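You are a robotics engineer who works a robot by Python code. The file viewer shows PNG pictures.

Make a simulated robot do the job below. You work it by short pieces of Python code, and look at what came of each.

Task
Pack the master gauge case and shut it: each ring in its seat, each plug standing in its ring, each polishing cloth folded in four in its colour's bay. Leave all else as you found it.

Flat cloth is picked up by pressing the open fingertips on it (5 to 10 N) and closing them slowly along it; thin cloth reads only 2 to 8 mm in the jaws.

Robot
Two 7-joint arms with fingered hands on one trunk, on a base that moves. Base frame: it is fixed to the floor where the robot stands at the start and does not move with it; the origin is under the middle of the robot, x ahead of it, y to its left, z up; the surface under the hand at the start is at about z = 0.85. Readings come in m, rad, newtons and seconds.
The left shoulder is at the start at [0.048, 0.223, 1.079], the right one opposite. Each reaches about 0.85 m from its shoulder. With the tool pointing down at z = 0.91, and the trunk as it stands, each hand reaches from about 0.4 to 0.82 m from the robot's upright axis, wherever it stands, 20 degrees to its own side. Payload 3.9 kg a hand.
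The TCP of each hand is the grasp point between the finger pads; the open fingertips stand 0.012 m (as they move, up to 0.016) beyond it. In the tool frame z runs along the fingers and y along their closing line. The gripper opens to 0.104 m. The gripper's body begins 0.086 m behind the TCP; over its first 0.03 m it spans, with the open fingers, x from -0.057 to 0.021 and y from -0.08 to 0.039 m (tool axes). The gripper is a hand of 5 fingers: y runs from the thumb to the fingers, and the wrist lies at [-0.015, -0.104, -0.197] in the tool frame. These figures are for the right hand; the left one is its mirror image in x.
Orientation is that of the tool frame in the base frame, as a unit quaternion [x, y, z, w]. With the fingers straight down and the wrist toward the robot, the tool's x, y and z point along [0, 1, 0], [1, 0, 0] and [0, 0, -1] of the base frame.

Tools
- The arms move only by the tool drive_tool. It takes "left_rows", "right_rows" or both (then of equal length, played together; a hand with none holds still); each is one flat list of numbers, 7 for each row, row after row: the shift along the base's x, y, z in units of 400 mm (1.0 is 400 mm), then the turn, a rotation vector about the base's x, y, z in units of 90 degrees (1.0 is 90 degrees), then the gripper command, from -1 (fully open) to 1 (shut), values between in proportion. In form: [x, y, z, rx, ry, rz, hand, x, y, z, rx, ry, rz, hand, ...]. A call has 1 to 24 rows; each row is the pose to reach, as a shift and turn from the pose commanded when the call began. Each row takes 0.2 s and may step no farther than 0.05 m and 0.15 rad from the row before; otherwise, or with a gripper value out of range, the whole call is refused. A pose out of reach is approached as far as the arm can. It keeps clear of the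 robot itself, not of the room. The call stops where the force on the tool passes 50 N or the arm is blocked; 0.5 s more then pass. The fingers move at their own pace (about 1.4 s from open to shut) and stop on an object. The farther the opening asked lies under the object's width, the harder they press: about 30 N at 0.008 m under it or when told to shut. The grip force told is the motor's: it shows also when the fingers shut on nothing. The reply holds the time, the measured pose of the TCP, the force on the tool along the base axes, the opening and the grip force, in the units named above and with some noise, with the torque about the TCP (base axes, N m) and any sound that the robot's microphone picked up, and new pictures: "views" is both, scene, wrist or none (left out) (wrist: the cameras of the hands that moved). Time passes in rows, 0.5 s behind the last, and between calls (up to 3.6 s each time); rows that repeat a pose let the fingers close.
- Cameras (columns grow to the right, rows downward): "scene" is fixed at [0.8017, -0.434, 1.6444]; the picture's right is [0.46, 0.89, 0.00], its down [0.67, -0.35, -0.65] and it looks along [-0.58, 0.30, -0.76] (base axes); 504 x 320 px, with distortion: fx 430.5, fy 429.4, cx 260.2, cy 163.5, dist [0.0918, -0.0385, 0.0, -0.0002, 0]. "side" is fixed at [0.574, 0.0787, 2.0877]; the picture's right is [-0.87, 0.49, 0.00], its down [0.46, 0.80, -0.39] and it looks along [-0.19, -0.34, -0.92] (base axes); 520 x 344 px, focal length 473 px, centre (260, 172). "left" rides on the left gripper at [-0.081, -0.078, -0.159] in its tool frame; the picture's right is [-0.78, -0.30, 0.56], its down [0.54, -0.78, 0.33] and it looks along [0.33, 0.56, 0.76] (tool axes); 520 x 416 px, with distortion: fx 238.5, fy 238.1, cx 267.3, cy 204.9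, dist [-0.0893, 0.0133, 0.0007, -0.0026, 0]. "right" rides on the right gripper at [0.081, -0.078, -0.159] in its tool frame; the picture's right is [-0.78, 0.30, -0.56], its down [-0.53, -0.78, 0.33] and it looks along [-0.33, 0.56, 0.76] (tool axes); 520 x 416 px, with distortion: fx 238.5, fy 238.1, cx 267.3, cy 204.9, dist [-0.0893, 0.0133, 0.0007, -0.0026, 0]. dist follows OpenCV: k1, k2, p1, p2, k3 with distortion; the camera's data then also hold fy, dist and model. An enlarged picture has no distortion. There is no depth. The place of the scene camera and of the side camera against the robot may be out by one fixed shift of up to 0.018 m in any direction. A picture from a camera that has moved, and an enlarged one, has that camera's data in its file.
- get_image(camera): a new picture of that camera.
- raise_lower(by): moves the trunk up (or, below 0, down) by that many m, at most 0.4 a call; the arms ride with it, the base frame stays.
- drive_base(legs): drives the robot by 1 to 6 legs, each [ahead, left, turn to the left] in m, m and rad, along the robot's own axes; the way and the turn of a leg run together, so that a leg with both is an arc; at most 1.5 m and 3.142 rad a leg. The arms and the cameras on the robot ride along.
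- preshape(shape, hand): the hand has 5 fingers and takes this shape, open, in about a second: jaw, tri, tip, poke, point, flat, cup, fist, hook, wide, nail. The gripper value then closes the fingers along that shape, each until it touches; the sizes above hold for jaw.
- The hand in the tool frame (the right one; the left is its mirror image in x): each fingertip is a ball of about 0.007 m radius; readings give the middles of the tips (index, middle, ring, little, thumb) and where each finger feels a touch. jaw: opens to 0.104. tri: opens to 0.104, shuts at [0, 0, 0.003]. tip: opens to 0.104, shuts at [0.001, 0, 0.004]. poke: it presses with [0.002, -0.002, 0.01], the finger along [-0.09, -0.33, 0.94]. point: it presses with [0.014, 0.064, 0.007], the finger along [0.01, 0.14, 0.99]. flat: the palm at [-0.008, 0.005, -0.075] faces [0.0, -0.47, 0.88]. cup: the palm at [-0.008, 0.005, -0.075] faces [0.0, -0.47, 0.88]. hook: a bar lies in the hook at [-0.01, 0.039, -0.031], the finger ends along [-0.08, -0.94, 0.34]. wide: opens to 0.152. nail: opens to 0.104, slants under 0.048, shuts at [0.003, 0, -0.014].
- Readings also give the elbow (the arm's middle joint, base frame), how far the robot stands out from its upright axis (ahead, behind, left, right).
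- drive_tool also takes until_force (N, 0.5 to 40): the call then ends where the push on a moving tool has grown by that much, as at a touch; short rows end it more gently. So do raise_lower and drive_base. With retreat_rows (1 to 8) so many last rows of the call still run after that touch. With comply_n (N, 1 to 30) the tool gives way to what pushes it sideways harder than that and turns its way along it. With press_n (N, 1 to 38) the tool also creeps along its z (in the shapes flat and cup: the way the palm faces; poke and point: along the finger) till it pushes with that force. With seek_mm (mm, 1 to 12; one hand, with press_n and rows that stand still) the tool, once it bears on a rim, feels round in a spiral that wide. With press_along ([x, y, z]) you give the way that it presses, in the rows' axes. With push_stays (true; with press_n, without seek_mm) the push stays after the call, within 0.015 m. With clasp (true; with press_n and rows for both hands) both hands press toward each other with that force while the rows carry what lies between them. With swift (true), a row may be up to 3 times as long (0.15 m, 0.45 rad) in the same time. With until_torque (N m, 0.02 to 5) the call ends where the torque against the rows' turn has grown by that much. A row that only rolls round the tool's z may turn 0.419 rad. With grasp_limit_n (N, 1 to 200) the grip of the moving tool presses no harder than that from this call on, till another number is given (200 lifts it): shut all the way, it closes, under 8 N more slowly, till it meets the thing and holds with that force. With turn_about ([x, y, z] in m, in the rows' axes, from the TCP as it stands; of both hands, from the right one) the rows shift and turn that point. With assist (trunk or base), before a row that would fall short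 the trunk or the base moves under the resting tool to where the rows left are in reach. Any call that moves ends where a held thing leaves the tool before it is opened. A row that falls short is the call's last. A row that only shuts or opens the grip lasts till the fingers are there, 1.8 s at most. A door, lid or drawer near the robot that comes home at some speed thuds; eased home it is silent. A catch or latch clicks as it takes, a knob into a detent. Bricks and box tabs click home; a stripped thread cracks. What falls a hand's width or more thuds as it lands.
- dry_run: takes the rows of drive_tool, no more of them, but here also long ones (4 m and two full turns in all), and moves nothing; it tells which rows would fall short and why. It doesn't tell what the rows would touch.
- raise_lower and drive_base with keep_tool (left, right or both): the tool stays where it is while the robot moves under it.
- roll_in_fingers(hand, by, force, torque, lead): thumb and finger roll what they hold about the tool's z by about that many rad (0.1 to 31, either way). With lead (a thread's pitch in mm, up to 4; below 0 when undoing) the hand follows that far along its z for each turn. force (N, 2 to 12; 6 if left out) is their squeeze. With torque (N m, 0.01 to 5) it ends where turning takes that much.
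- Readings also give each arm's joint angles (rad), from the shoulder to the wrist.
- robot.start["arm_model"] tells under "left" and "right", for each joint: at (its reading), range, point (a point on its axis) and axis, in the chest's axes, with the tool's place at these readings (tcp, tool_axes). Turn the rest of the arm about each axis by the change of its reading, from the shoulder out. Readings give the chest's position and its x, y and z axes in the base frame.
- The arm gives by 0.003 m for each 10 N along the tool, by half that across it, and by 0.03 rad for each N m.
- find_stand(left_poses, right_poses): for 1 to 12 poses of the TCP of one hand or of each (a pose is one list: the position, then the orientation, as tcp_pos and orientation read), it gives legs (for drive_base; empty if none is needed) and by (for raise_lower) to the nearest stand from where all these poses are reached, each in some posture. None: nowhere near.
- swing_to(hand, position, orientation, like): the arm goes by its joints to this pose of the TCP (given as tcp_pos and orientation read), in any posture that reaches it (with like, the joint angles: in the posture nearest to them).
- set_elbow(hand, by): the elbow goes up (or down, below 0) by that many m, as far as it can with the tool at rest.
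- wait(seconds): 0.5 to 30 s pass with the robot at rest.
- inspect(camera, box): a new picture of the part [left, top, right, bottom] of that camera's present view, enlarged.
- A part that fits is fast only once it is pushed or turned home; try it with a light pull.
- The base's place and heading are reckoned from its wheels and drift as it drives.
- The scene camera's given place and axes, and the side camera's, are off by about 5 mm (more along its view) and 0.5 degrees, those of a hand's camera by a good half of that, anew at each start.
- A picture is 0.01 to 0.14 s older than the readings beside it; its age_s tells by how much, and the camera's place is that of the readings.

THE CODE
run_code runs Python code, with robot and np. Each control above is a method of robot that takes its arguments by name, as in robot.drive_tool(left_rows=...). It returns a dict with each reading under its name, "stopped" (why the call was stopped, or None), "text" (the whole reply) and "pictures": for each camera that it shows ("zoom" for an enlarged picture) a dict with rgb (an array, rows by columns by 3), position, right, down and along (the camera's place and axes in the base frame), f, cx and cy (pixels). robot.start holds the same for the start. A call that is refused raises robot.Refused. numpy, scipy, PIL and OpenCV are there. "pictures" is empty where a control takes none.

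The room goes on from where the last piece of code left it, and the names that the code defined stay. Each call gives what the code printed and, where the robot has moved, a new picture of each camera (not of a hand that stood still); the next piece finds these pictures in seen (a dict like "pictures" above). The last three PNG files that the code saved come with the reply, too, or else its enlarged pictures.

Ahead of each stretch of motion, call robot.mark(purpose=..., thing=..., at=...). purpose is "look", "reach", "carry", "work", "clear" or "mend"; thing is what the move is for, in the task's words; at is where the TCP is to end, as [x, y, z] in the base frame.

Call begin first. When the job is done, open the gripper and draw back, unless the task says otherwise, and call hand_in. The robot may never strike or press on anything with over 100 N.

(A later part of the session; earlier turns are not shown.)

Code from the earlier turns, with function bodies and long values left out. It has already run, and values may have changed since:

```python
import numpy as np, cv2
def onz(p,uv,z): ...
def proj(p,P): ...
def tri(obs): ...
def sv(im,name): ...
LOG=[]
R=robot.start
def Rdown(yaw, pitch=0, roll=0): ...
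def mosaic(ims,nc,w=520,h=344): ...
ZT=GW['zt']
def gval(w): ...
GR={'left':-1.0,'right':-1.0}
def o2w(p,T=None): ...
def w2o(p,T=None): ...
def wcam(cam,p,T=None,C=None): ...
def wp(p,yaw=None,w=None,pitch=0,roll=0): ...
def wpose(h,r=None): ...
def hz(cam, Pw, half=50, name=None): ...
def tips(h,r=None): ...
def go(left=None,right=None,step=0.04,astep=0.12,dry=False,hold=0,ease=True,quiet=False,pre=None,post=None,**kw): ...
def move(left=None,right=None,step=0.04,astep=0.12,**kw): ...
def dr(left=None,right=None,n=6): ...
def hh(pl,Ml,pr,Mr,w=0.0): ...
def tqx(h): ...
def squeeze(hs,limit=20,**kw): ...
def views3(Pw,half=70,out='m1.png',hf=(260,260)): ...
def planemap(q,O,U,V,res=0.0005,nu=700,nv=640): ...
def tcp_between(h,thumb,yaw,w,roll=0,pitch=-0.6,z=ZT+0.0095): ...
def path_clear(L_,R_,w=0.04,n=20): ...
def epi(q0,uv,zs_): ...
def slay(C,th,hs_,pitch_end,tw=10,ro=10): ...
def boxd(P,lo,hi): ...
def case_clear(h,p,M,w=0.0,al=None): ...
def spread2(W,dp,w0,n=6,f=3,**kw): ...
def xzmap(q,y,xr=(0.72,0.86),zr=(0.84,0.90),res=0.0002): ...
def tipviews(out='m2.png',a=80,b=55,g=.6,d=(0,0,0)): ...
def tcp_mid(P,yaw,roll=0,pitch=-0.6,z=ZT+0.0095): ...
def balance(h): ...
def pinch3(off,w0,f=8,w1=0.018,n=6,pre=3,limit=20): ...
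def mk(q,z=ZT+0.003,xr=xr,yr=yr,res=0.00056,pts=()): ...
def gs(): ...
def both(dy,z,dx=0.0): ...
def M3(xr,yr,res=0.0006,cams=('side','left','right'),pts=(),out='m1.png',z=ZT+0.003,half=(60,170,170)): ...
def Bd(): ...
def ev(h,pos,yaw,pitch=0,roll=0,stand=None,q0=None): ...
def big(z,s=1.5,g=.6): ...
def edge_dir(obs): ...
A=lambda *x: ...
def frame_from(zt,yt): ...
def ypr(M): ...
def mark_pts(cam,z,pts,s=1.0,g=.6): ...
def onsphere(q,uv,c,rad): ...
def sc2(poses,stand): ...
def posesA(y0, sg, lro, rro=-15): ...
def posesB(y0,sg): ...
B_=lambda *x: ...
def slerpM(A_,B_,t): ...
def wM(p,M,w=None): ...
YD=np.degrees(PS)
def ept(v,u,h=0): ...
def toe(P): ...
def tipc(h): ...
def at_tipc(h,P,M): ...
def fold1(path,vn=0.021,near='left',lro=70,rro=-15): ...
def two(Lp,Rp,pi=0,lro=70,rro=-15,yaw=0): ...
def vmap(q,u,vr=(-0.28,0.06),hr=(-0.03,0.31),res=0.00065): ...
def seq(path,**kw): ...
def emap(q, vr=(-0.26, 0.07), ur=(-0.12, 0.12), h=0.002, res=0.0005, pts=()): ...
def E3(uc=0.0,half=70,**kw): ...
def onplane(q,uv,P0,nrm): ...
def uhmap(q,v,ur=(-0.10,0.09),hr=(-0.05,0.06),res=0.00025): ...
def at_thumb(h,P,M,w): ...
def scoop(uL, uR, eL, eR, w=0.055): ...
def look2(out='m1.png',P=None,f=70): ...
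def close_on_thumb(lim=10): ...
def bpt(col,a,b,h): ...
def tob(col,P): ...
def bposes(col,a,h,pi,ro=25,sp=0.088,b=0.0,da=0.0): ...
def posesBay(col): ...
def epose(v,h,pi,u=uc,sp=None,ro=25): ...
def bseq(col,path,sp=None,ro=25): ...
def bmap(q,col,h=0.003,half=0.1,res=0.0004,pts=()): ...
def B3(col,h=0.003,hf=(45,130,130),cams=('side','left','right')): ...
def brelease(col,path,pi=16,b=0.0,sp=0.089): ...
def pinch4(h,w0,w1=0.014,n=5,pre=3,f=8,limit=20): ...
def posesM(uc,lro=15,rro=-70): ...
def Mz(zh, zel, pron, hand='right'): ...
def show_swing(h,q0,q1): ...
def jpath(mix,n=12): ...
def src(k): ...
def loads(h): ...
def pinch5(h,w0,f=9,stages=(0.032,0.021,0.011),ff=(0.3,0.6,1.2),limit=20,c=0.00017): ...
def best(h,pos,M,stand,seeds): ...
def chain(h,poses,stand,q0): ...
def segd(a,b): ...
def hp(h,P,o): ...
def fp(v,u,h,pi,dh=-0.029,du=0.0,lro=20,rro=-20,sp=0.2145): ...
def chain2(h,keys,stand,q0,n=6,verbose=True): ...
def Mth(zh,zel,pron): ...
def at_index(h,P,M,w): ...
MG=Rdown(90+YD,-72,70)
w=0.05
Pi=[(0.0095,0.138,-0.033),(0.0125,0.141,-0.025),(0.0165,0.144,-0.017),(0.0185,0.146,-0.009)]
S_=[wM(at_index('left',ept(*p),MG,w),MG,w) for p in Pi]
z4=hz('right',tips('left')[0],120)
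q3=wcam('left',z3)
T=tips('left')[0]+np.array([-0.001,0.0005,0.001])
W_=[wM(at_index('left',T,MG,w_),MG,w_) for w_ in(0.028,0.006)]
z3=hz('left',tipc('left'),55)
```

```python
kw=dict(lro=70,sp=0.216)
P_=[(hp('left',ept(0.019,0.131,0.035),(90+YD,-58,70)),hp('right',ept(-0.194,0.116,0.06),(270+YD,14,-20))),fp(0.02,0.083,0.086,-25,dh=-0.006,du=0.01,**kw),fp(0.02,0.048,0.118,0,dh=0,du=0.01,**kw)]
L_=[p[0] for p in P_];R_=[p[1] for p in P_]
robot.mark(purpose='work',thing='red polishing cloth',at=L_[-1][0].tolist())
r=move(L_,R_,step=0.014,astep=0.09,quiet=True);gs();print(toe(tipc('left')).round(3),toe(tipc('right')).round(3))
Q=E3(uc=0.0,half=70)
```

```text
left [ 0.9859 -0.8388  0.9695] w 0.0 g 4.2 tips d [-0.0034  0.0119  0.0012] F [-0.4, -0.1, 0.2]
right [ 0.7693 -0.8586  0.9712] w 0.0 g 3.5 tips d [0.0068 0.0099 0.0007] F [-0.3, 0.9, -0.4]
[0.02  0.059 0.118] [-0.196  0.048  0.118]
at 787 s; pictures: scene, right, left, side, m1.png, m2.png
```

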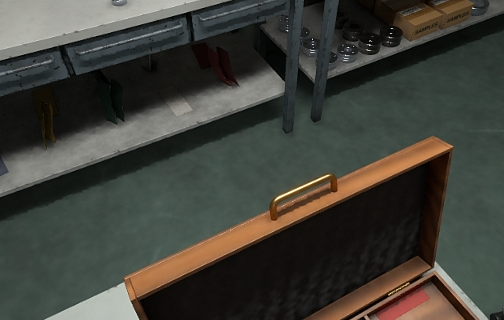

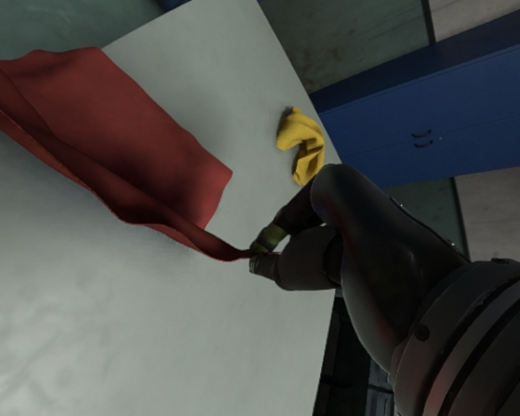

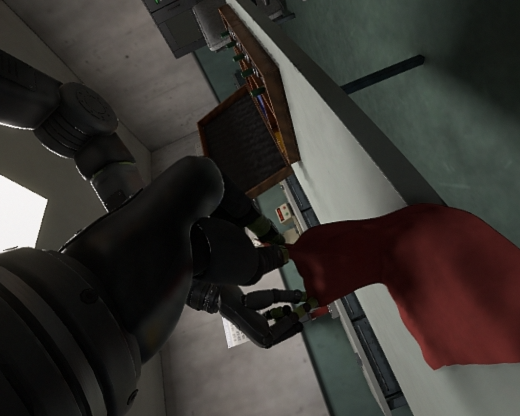

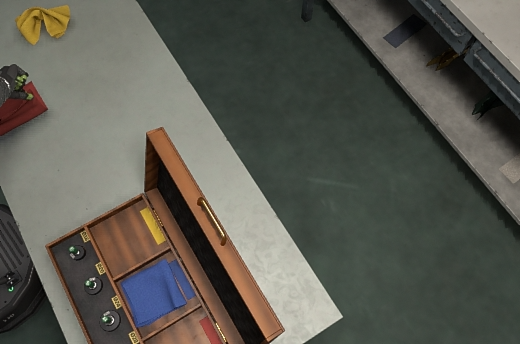

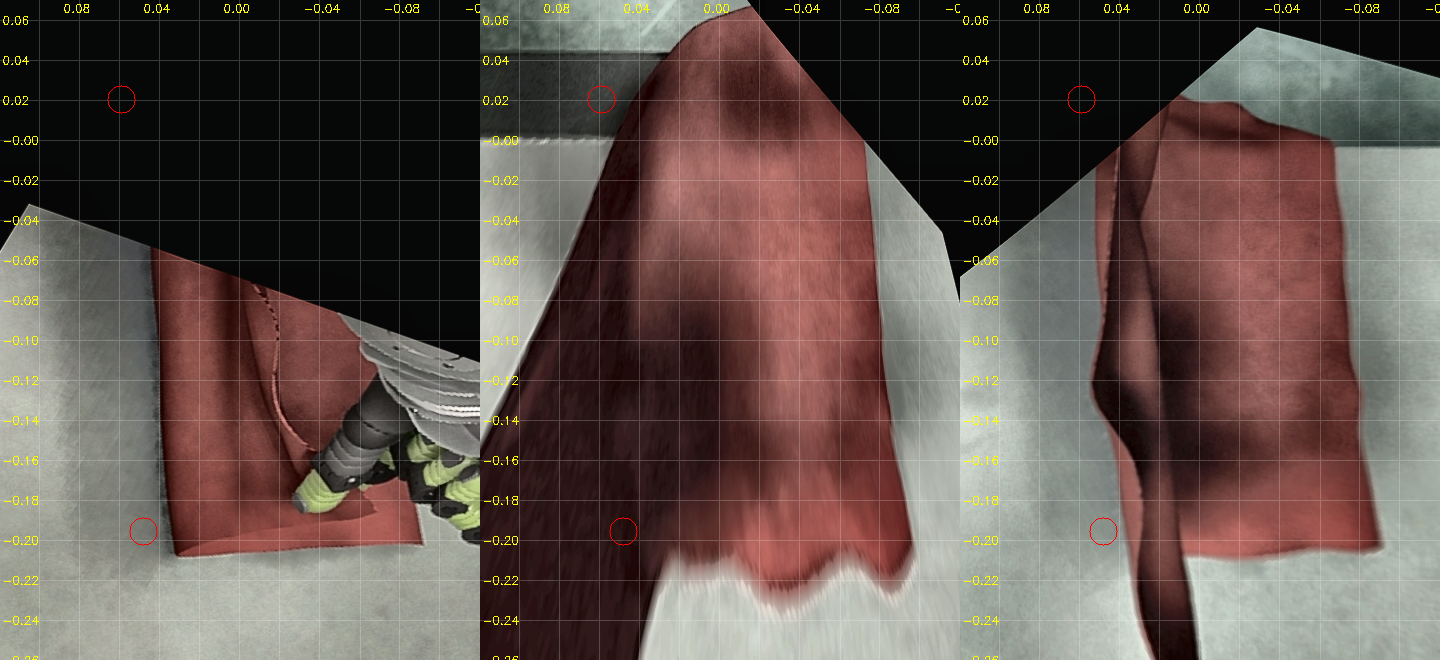

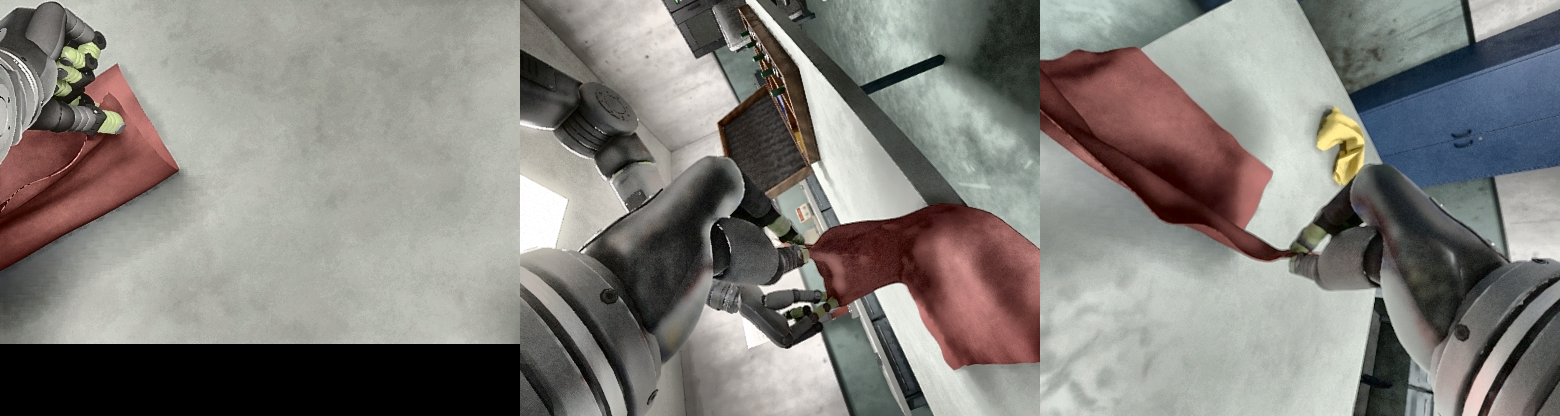

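```python
kw=dict(lro=70,sp=0.219,dh=0)
P_=[fp(0.022,0.001,0.108,8,du=0.016,**kw),fp(0.024,-0.037,0.076,20,du=0.021,**kw),fp(0.026,-0.061,0.04,32,du=0.024,**kw),fp(0.027,-0.069,0.021,40,du=0.025,**kw)]
L_=[p[0] for p in P_];R_=[p[1] for p in P_]
robot.mark(purpose='work',thing='red polishing cloth',at=L_[-1][0].tolist())
r=move(L_,R_,step=0.014,astep=0.08,quiet=True);gs();print(toe(tipc('left')).round(3),toe(tipc('right')).round(3))
Q=E3(uc=-0.02,half=70)
```

```text
left [ 0.9962 -0.9436  0.8731] w 0.0 g 4.2 tips d [-0.0034  0.0119  0.0012] F [0.5, 0.0, -0.8]
right [ 0.7796 -0.978   0.8734] w 0.0 g 4.2 tips d [0.0068 0.0099 0.0007] F [0.0, -0.1, 1.0]
[ 0.028 -0.044  0.021] [-0.188 -0.07   0.022]
at 791 s; pictures: scene, right, left, side, m1.png, m2.png
```

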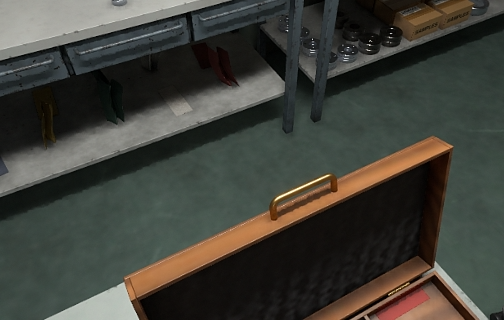

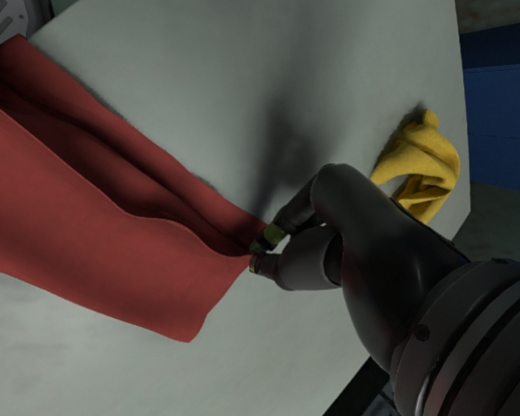

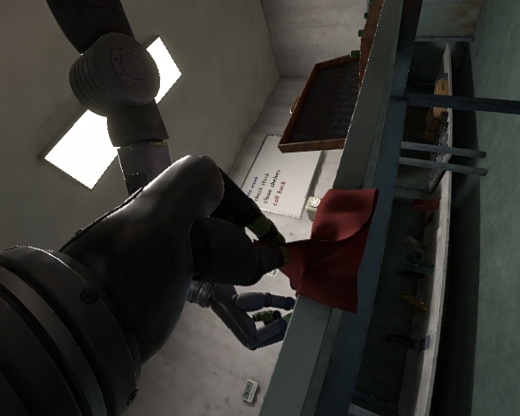

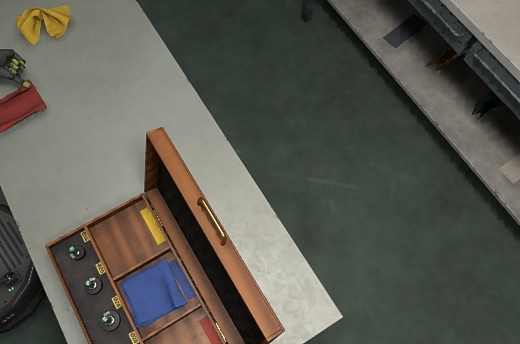

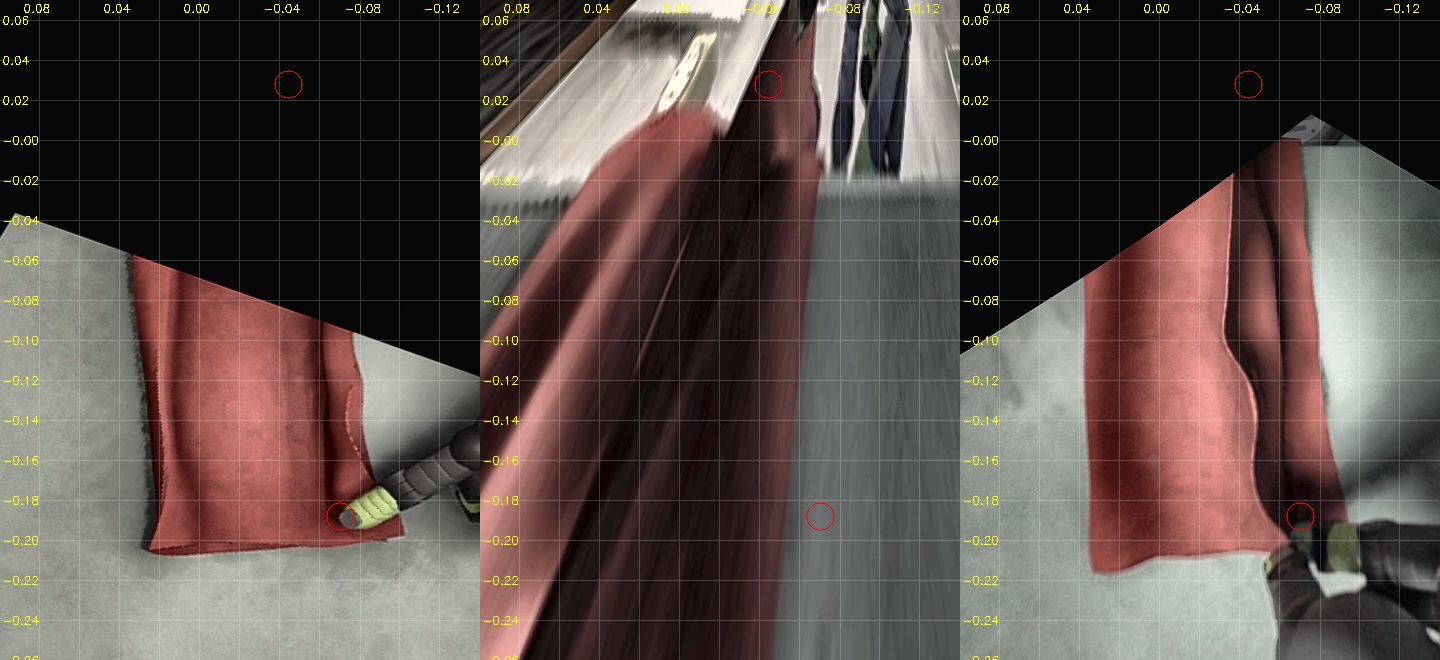

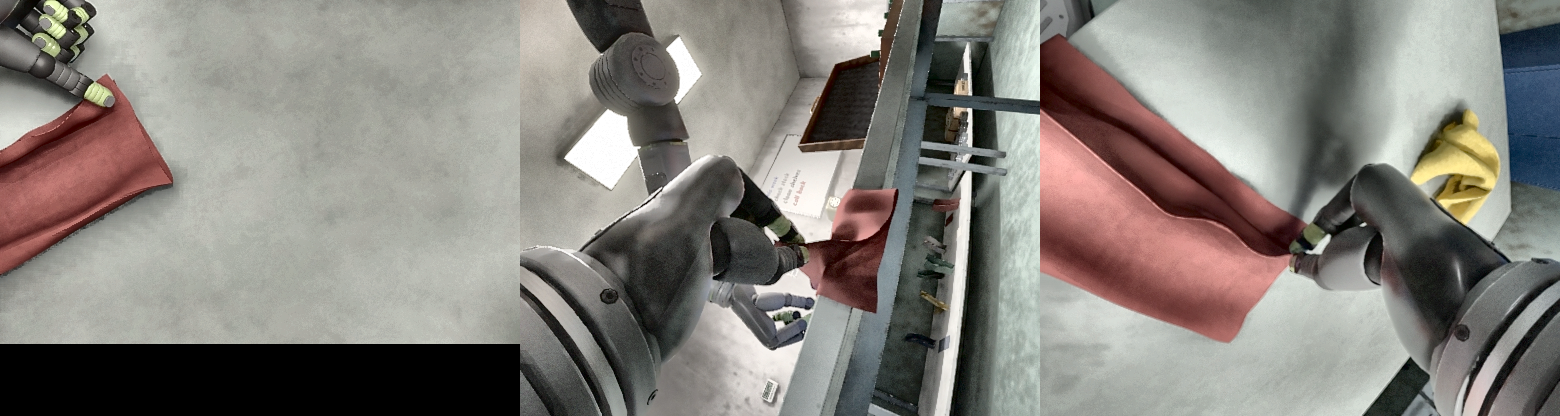

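```python
pl,Ml=wpose('left');pr,Mr=wpose('right')
MLg,MRg=Rdown(180+YD,65,-25),Rdown(180+YD,65,25)
SL,SR=ept(0.078,-0.078,-0.004),ept(0.078,0.066,-0.004)
La=[wM(pl+[0,-0.004,-0.004],Ml,0.016),wM(pl+[0.012,-0.009,-0.007],Ml,0.026),wM(pl+[0.036,-0.014,-0.008],Ml,0.035)]
Ra=[wM(pr+[0,-0.007,0.0],Mr,0.016),wM(pr+[0,-0.02,0.003],Mr,0.026),wM(pr+[0.002,-0.04,0.014],Mr,0.032)]
Lb=[La[-1],wM(ept(0.085,-0.072,0.008),slerpM(Ml,MLg,0.5),0.048),wM(SL,MLg,0.055)]
Rb=[Ra[-1],wp(ept(-0.17,-0.09,0.10),262,0.04,-15,-12),wp(ept(-0.09,0.05,0.14),232,0.045,10,5),wp(ept(0.01,0.12,0.09),200,0.055,28,20),wp(ept(0.072,0.09,0.03),184,0.055,52,25),wM(SR,MRg,0.055)]
print(path_clear(Lb,Rb,0.05,n=30));print(dr(Lb,Rb,n=24))
robot.mark(purpose='clear',thing='red polishing cloth',at=La[-1][0].tolist())
r=go(La,Ra,step=0.007,quiet=True,pre={'left':gval(0.012),'right':gval(0.012)});gs()
Q=E3(uc=-0.02,half=70)
```

```text
0.07192741214864432
right hand would fall short: row 1, 2 (row 1: joint 2 at its end (1 is at the shoulder); short by 0.037 m and 0.0 rad; another posture of the arm reaches the last pose; with assist the robot looks for a place from which the rows are in reach)
left [ 0.9973 -0.9479  0.8687] w 0.0162 g 0.1 tips d [-0.0003  0.0329  0.0003] F [0.6, 0.1, -0.2]
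right [ 0.7799 -0.9809  0.8732] w 0.0172 g 0.1 tips d [0.0013 0.0329 0.0012] F [-0.5, -0.2, 0.3]
at 794 s; pictures: scene, right, left, side, m1.png, m2.png
```

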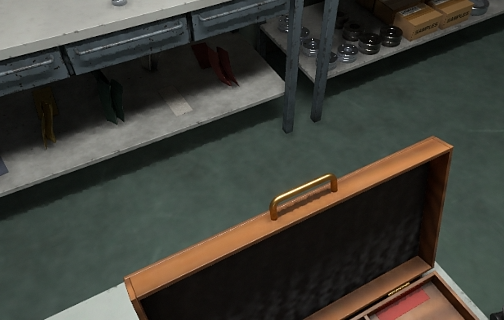

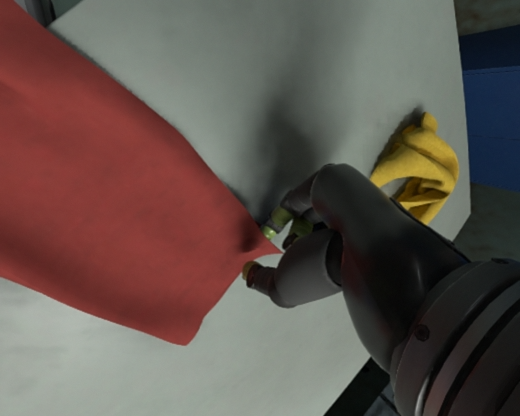

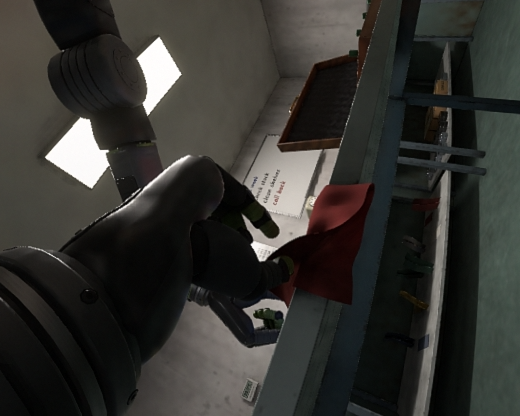

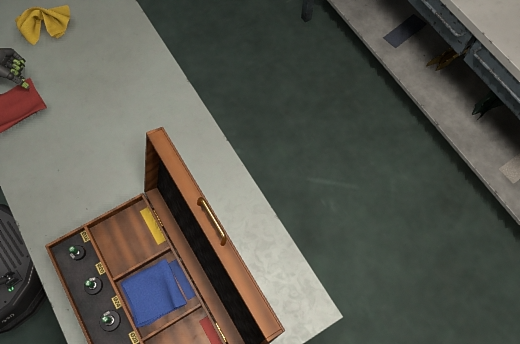

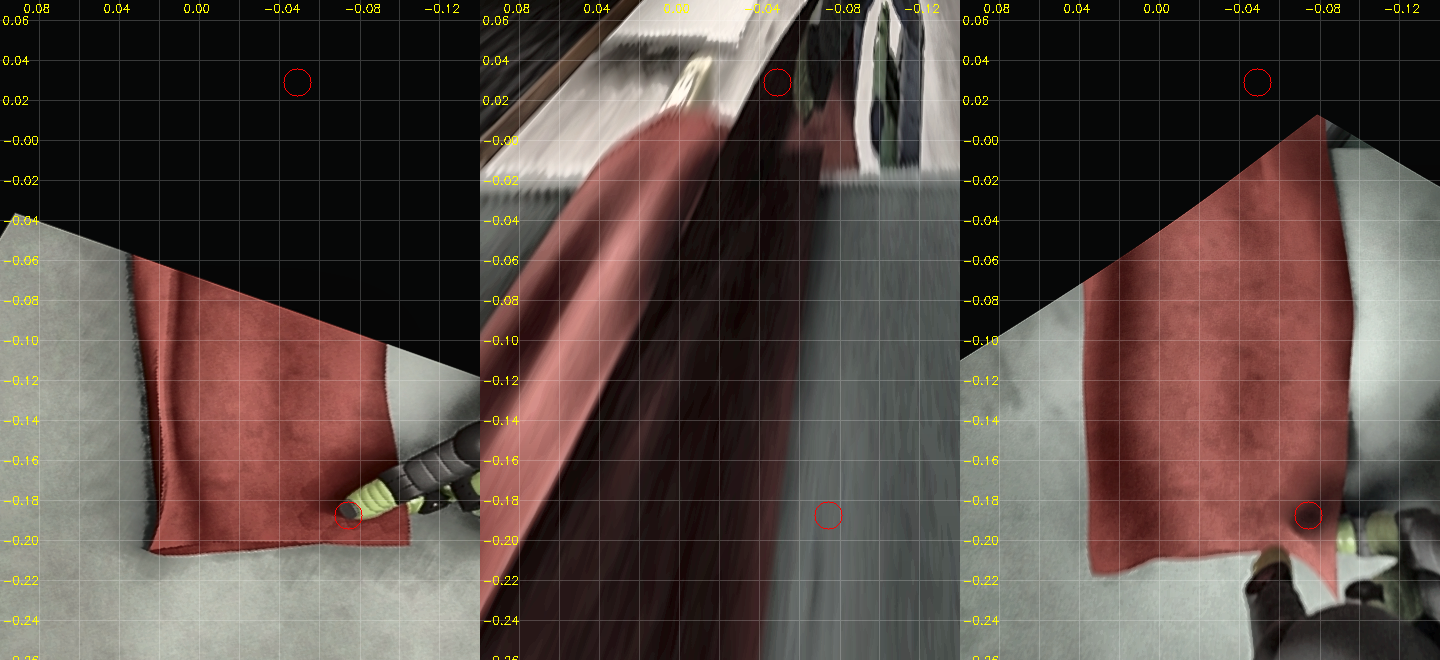

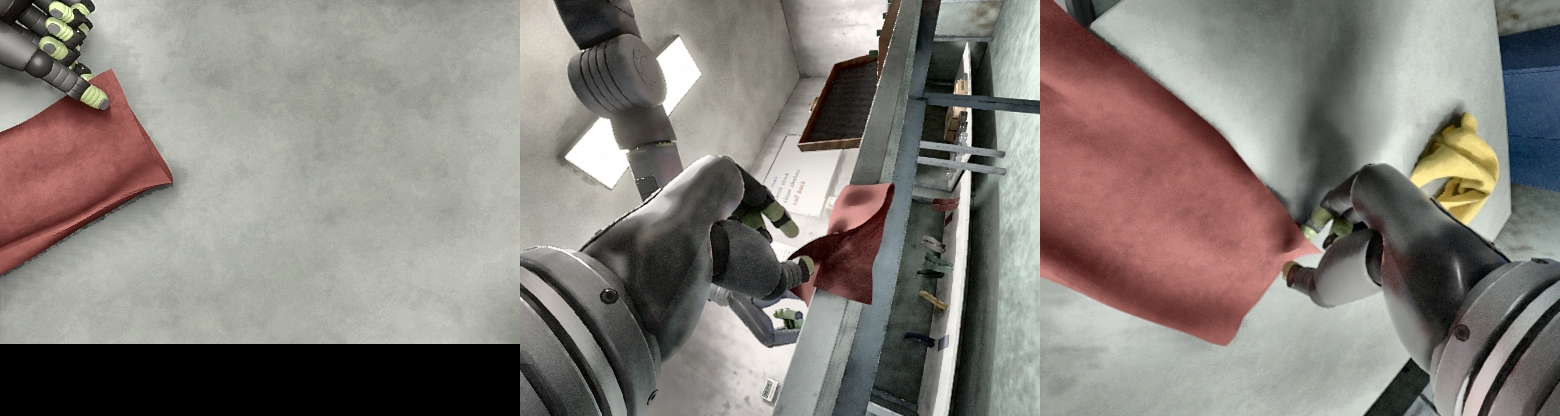

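```python
print(r['text'][:600]);print(R['right_joint angles'],R['left_joint angles'],GR)
pl,Ml=wpose('left');pr,Mr=wpose('right');print(ypr(Mr))
for nm,d,o in(('-y',[0,-0.03,0.006],None),('-x',[-0.03,-0.008,0.006],None),('-x-y',[-0.02,-0.018,0.008],None),('unpitch',[-0.01,-0.025,0.008],(268,-18,-22))):
    print(nm,dr(None,[wM(pr+d,Mr if o is None else Rdown(*o),0.026)],n=5))
```

```text
time: 793.8
left_tcp_pos: [1.0274, -0.951, 0.8687]
left_orientation: [-0.189, 0.772, 0.284, -0.536]
left_contact_force: [0.6, 0.1, -0.2]
left_torque: [0.02, 0.02, 0.01]
left_gripper_width: 0.0162
left_grip_force: 0.1
left_shape: tip
left_fingertips: [[-0.0002, 0.0156, 0.0035], [0.0087, -0.0043, -0.0471], [0.0253, -0.0072, -0.0548], [0.0367, -0.0088, -0.0617], [0.0001, -0.0173, 0.0032]]
left_joint angles: [-0.197, 0.471, -0.545, 1.7, -0.264, 0.538, -0.281]
left_elbow: [1.467, -1.2044, 0.9691]
right_tcp_pos: [0.8087, -0.9735, 0.8732]
right_orientation: [0.947, 0.038, -0.163, -0.274]
right_contac
[1.309, -0.412, -2.112, 0.18, 1.836, -0.981, -0.972] [-0.197, 0.471, -0.545, 1.7, -0.264, 0.538, -0.281] {'left': 0.32692307692307687, 'right': 0.3846153846153846}
(np.float64(271.6), np.float64(-32.1), np.float64(-19.9))
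-y right hand would fall short: row 1, 2, 3, 4, 5 (row 1: joint 2 at its end (1 is at the shoulder); short by 0.006 m and 0.0 rad; the last pose is in reach with the trunk moved by -0.1 m; with assist the robot looks for a place from which the rows are in reach)
-x right hand would fall short: row 1, 2, 3, 4, 5 (row 1: joint 2 at its end (1 is at the shoulder); short by 0.006 m and 0.0 rad; the last pose is in reach with the trunk moved by -0.1 m; with assist the robot looks for a place from which the rows are in reach)
-x-y right hand would fall short: row 1, 2, 3, 4, 5 (row 1: joint 2 at its end (1 is at the shoulder); short by 0.006 m and 0.0 rad; the last pose is in reach with the trunk moved by -0.1 m; with assist the robot looks for a place from which the rows are in reach)
unpitch every row is in reach
at 794 s; pictures: scene, side
```

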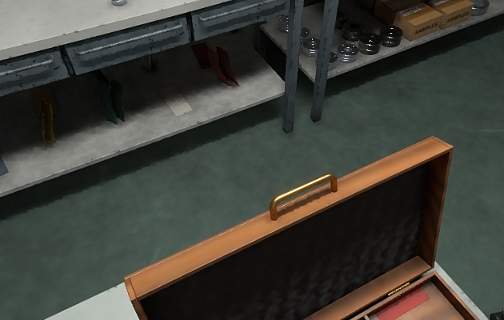

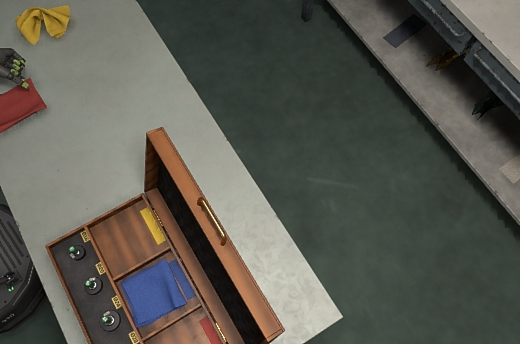

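```python
def show(r,keys=None):
    global R
    R=r; LOG.append({k:v for k,v in r.items() if k!='pictures'})
    if r.get('stopped'): print('STOPPED:',r['stopped'])
    for ln in r['text'].split('\n'):
        if 'out of reach' in ln or 'sound' in ln or 'cut short' in ln: print('NOTE:',ln)
    if keys=='all': print(r['text'])
    return r
GR['left']=gval(0.016);GR['right']=gval(0.017)
pl,Ml=wpose('left');pr,Mr=wpose('right')
La=[wM(pl+[0.012,-0.003,-0.003],Ml,0.026),wM(pl+[0.036,-0.008,-0.004],Ml,0.035)]
Ra=[wM(pr+[-0.008,-0.017,0.004],Rdown(268,-20,-22),0.022),wM(pr+[-0.008,-0.03,0.025],Rdown(264,-8,-22),0.028)]
robot.mark(purpose='clear',thing='red polishing cloth',at=La[-1][0].tolist())
r=move(La,Ra,step=0.008,astep=0.07,quiet=True);gs()
pl,Ml=wpose('left')
Lb=[wM(ept(0.085,-0.072,0.008),slerpM(Ml,MLg,0.5),0.048),wM(SL,MLg,0.055)]
Rb=[wp(ept(-0.17,-0.07,0.105),255,0.04,2,-14),wp(ept(-0.09,0.05,0.135),230,0.045,14,3),wp(ept(0.01,0.12,0.09),200,0.055,28,20),wp(ept(0.072,0.09,0.03),184,0.055,52,25),wM(SR,MRg,0.055)]
print(path_clear(Lb,Rb,0.05,n=30));print(dr(Lb,Rb,n=24))
Q=E3(uc=-0.02,half=70)
```

```text
left [ 1.0343 -0.9578  0.8639] w 0.0328 g 0.0 tips d [0.0001 0.0488 0.0012] F [-0.1, 0.2, 0.4]
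right [ 0.7689 -1.0113  0.8971] w 0.0274 g 0.1 tips d [0.     0.0426 0.0003] F [-0.5, 0.4, -0.7]
0.07192741214864432
every row is in reach
at 797 s; pictures: scene, right, left, side, m1.png, m2.png
```

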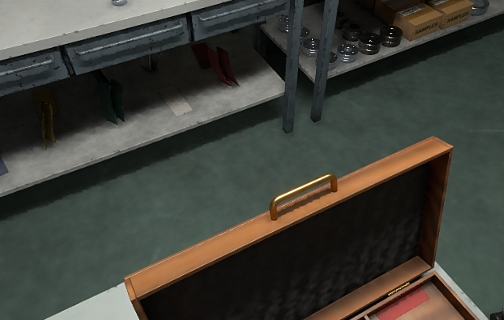

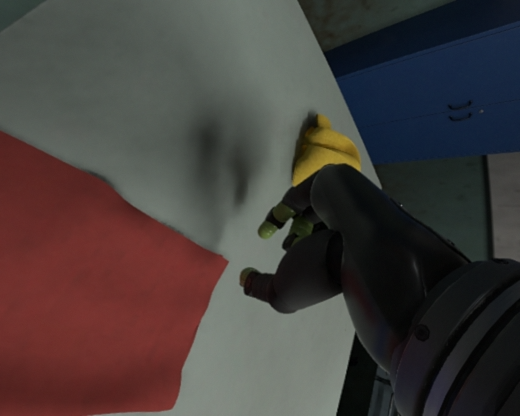

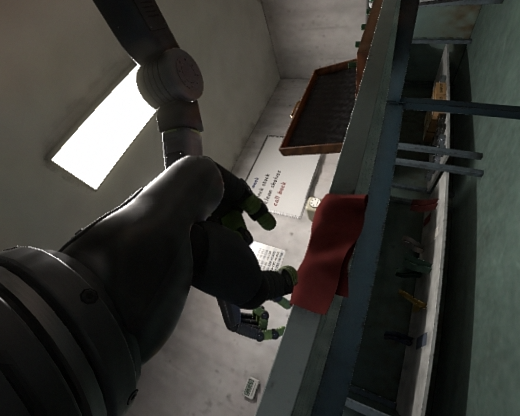

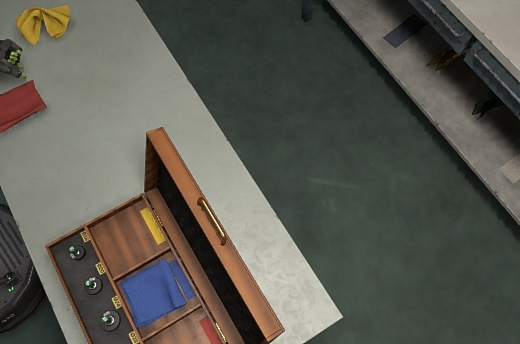

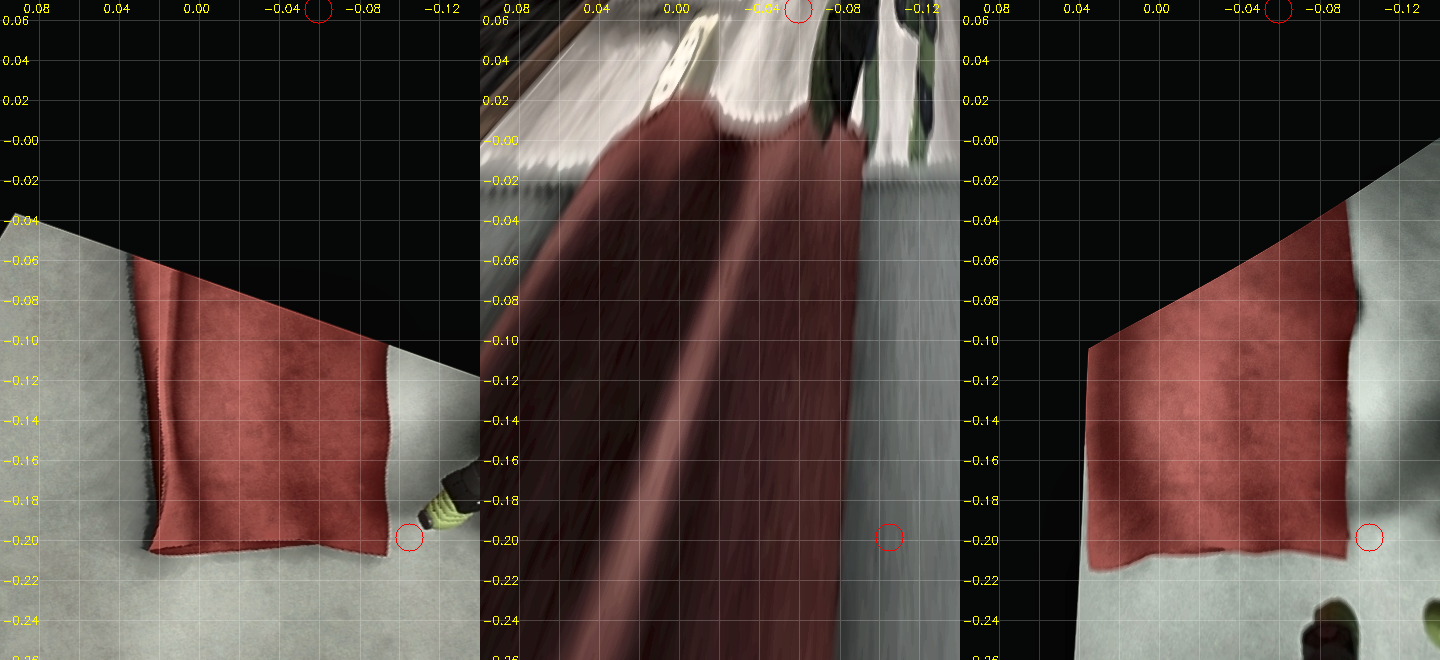

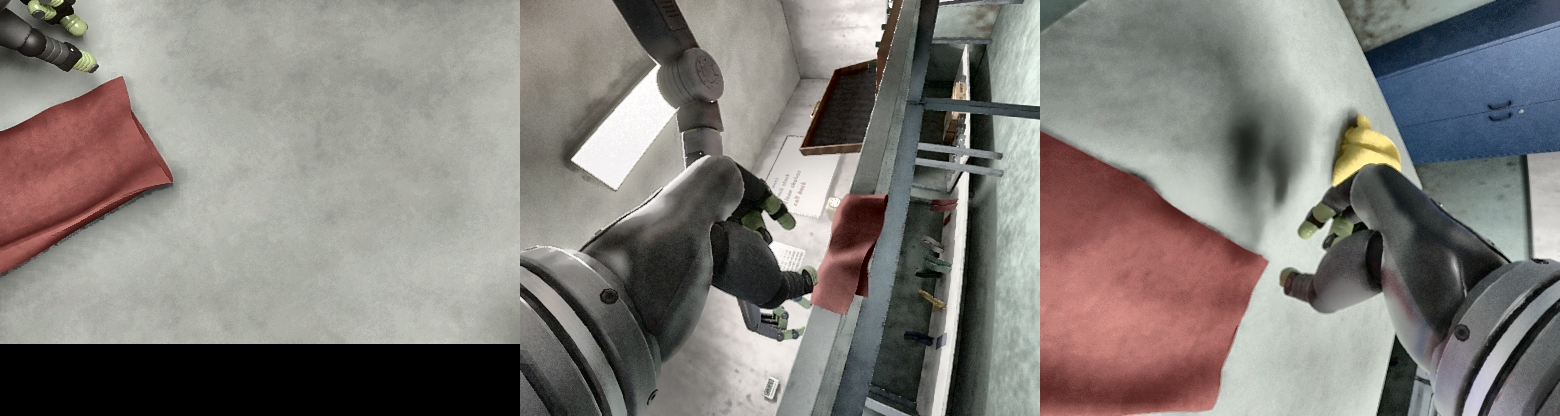

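```python
robot.mark(purpose='reach',thing='red polishing cloth',at=w2o(SR).tolist())
r=move(Lb,Rb,step=0.03,quiet=True);gs();print(R['left_joint angles'],R['right_joint angles'])
zl=hz('left',ept(0.025,-0.015,-0.015),85);zr=hz('right',ept(0.025,-0.015,-0.015),85)
sv(mosaic([big(zl,1.5,.55),big(zr,1.5,.55)],2,w=780,h=624),'m1.png')
ql,qr=wcam('left',zl),wcam('right',zr);print(toe(ql['position']),toe(qr['position']))
sv(np.hstack([uhmap(ql,0.02),uhmap(qr,0.02)]),'m2.png')
```

```text
left [ 1.0425 -0.976   0.8464] w 0.0546 g 0.1 tips d [-0.0005  0.0696  0.001 ] F [-0.1, 0.2, 0.1]
right [ 1.0402 -0.832   0.8458] w 0.0547 g 0.1 tips d [-0.0007  0.0699  0.0021] F [-0.4, 0.0, 0.4]
[-0.367, 0.405, -0.473, 1.627, 0.199, 0.7, 0.169] [0.021, 0.52, -1.328, 1.627, -1.862, -1.258, 2.334]
[ 0.26901901 -0.07553092 -0.000658  ] [0.27698431 0.06058622 0.00142249]
at 802 s; pictures: scene, right, left, side, m1.png, m2.png
```

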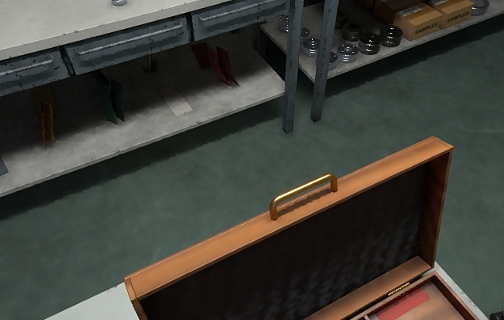

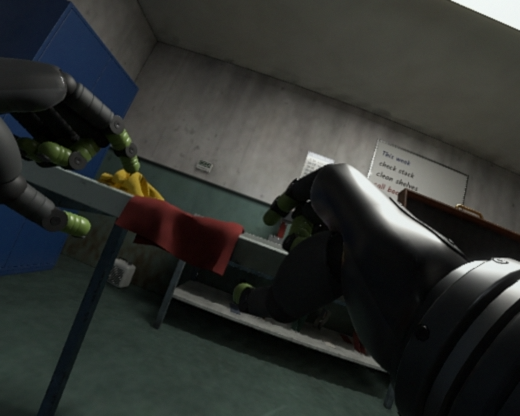

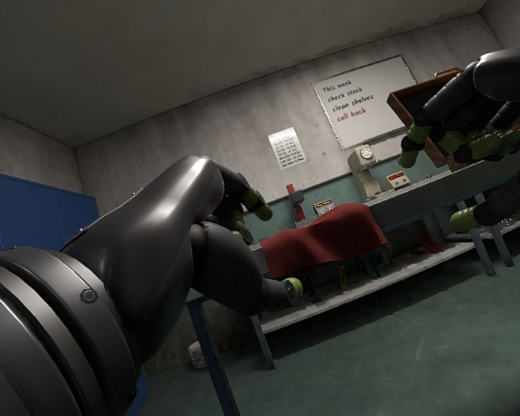

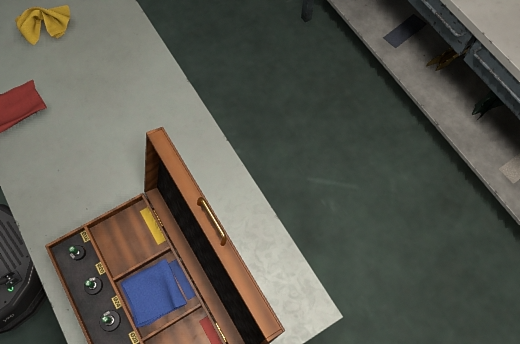

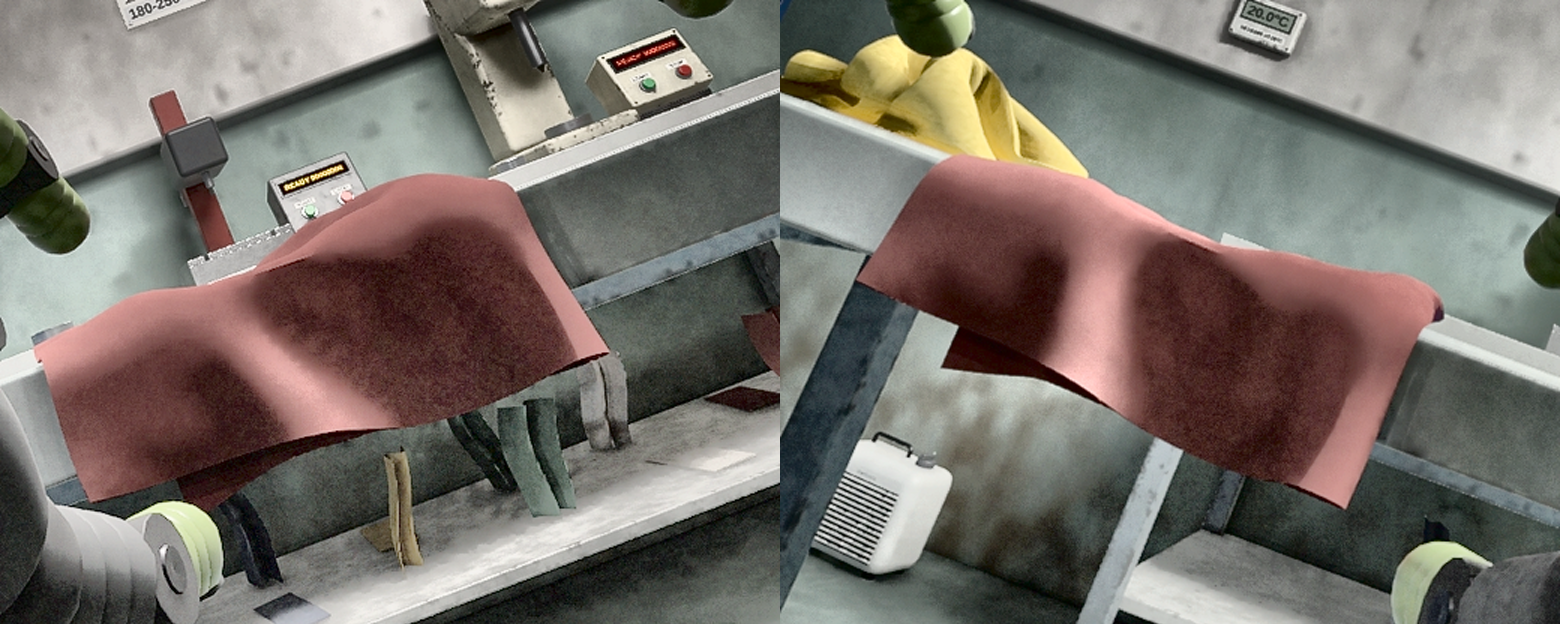

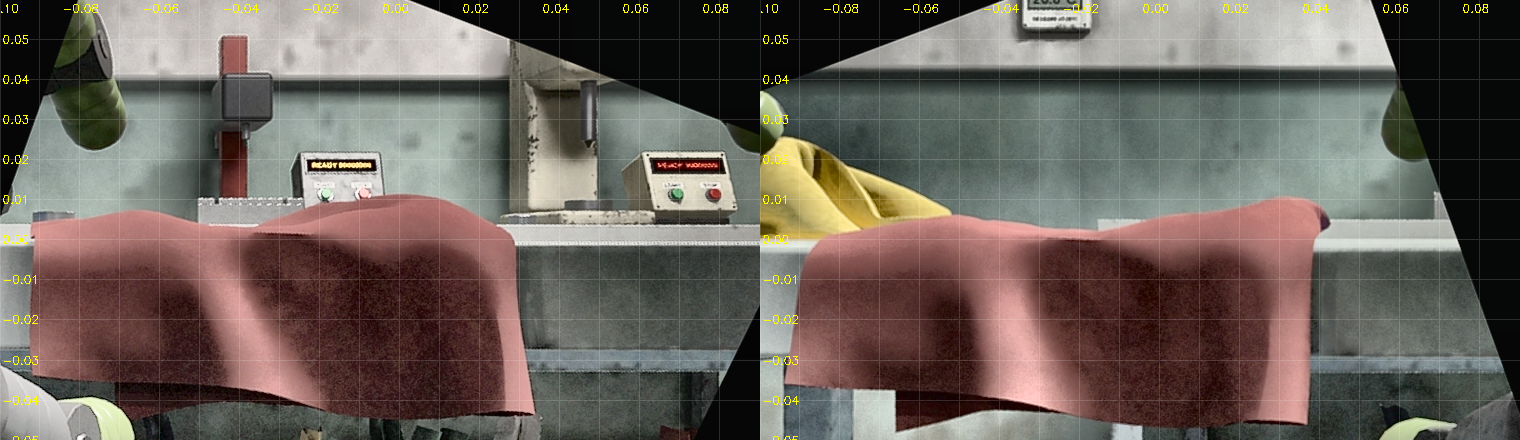

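```python
for nm,a,b in(('top corner',(90,501),(80,284)),('bottom corner',(192,515),(163,368)),('fold end',(609,353),(565,508)),('mid',(380,428),(335,408))):
    P,e=tri([(ql,B_(*a)),(qr,B_(*b))]);print(nm,toe(P).round(4),e)
print(toe(tips('left')[4]),toe(tips('right')[4]))
```

```text
top corner [ 0.021  -0.0918 -0.0349] [0.0014, 0.0014]
bottom corner [ 0.0094 -0.0706 -0.0482] [0.0018, 0.0018]
fold end [ 0.0141  0.0361 -0.0459] [0.001, 0.001]
mid [ 0.0212 -0.023  -0.0418] [0.0007, 0.0007]
[ 0.08914654 -0.07686123 -0.03669166] [ 0.09077689  0.06448387 -0.03699352]
at 802 s; pictures: none, as the robot has not moved
```

```python
PG=88;RO=28;MLg,MRg=Rdown(180+YD,PG,-RO),Rdown(180+YD,PG,RO)
def scoop2(uL,uR,vL,vR,hl=-0.062,w=0.06):
    out={}
    for h,u,vf,M,s in(('left',uL,vL,MLg,-1),('right',uR,vR,MRg,1)):
        P=[(0.05,u+s*0.012,hl),(0.022,u+s*0.003,hl),(0.002,u,hl+0.002),(0.002,u,-0.043),(0.0095,u,-0.037),(vf*0.68,u,-0.031),(vf*0.92,u,-0.021),(vf,u,-0.0125)]
        out[h]=[wM(at_thumb(h,ept(*p),M,w),M,w) for p in P]
    return out
uL,uR=-0.057,0.023
S_=scoop2(uL,uR,0.028,0.031)
print(path_clear(S_['left'],S_['right'],0.06),dr(S_['left'],S_['right'],n=20))
for h in S_: print(h,[toe(o2w(p[0])+(MLg if h=='left' else MRg)@[0,0.0375,0.004]).round(3) for p in S_[h][2:4]])
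```

```text
0.030465471836223224 every row is in reach
left [array([-0.002, -0.057,  0.016]), array([-0.002, -0.057,  0.033])]
right [array([-0.002,  0.023,  0.016]), array([-0.002,  0.023,  0.033])]
at 802 s; pictures: scene, side
```

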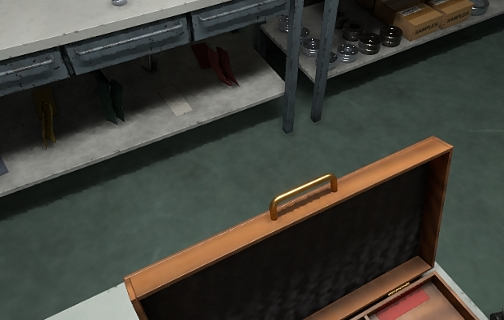

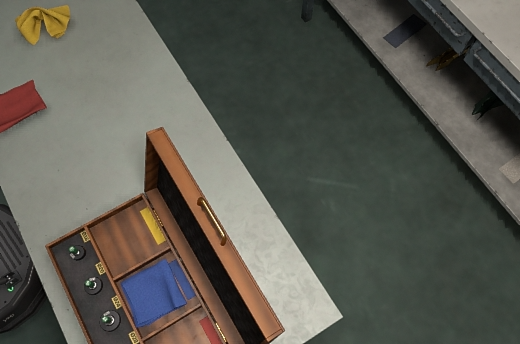

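```python
S_=scoop2(uL,uR,0.028,0.031,w=0.068)
robot.mark(purpose='reach',thing='red polishing cloth',at=S_['right'][-1][0].tolist())
r=move(S_['left'][:4],S_['right'][:4],step=0.011,astep=0.09,quiet=True);gs()
print([toe(tips(h)[4]).round(4) for h in('left','right')],[toe(tips(h)[0]).round(4) for h in('left','right')])
look2()
```

```text
left [ 0.9688 -0.9563  0.8496] w 0.0702 g 0.0 tips d [0.0001 0.0832 0.0007] F [0.1, 0.6, 0.2]
right [ 0.9687 -0.8739  0.8515] w 0.0679 g 0.0 tips d [-0.0004  0.0833  0.0019] F [0.4, -0.3, 0.1]
[array([ 0.0023, -0.0543, -0.0422]), array([ 0.004 ,  0.0243, -0.0401])] [array([-0.0017, -0.0543,  0.0409]), array([-0.0008,  0.0239,  0.0431])]
at 805 s; pictures: scene, right, left, side, m1.png
```

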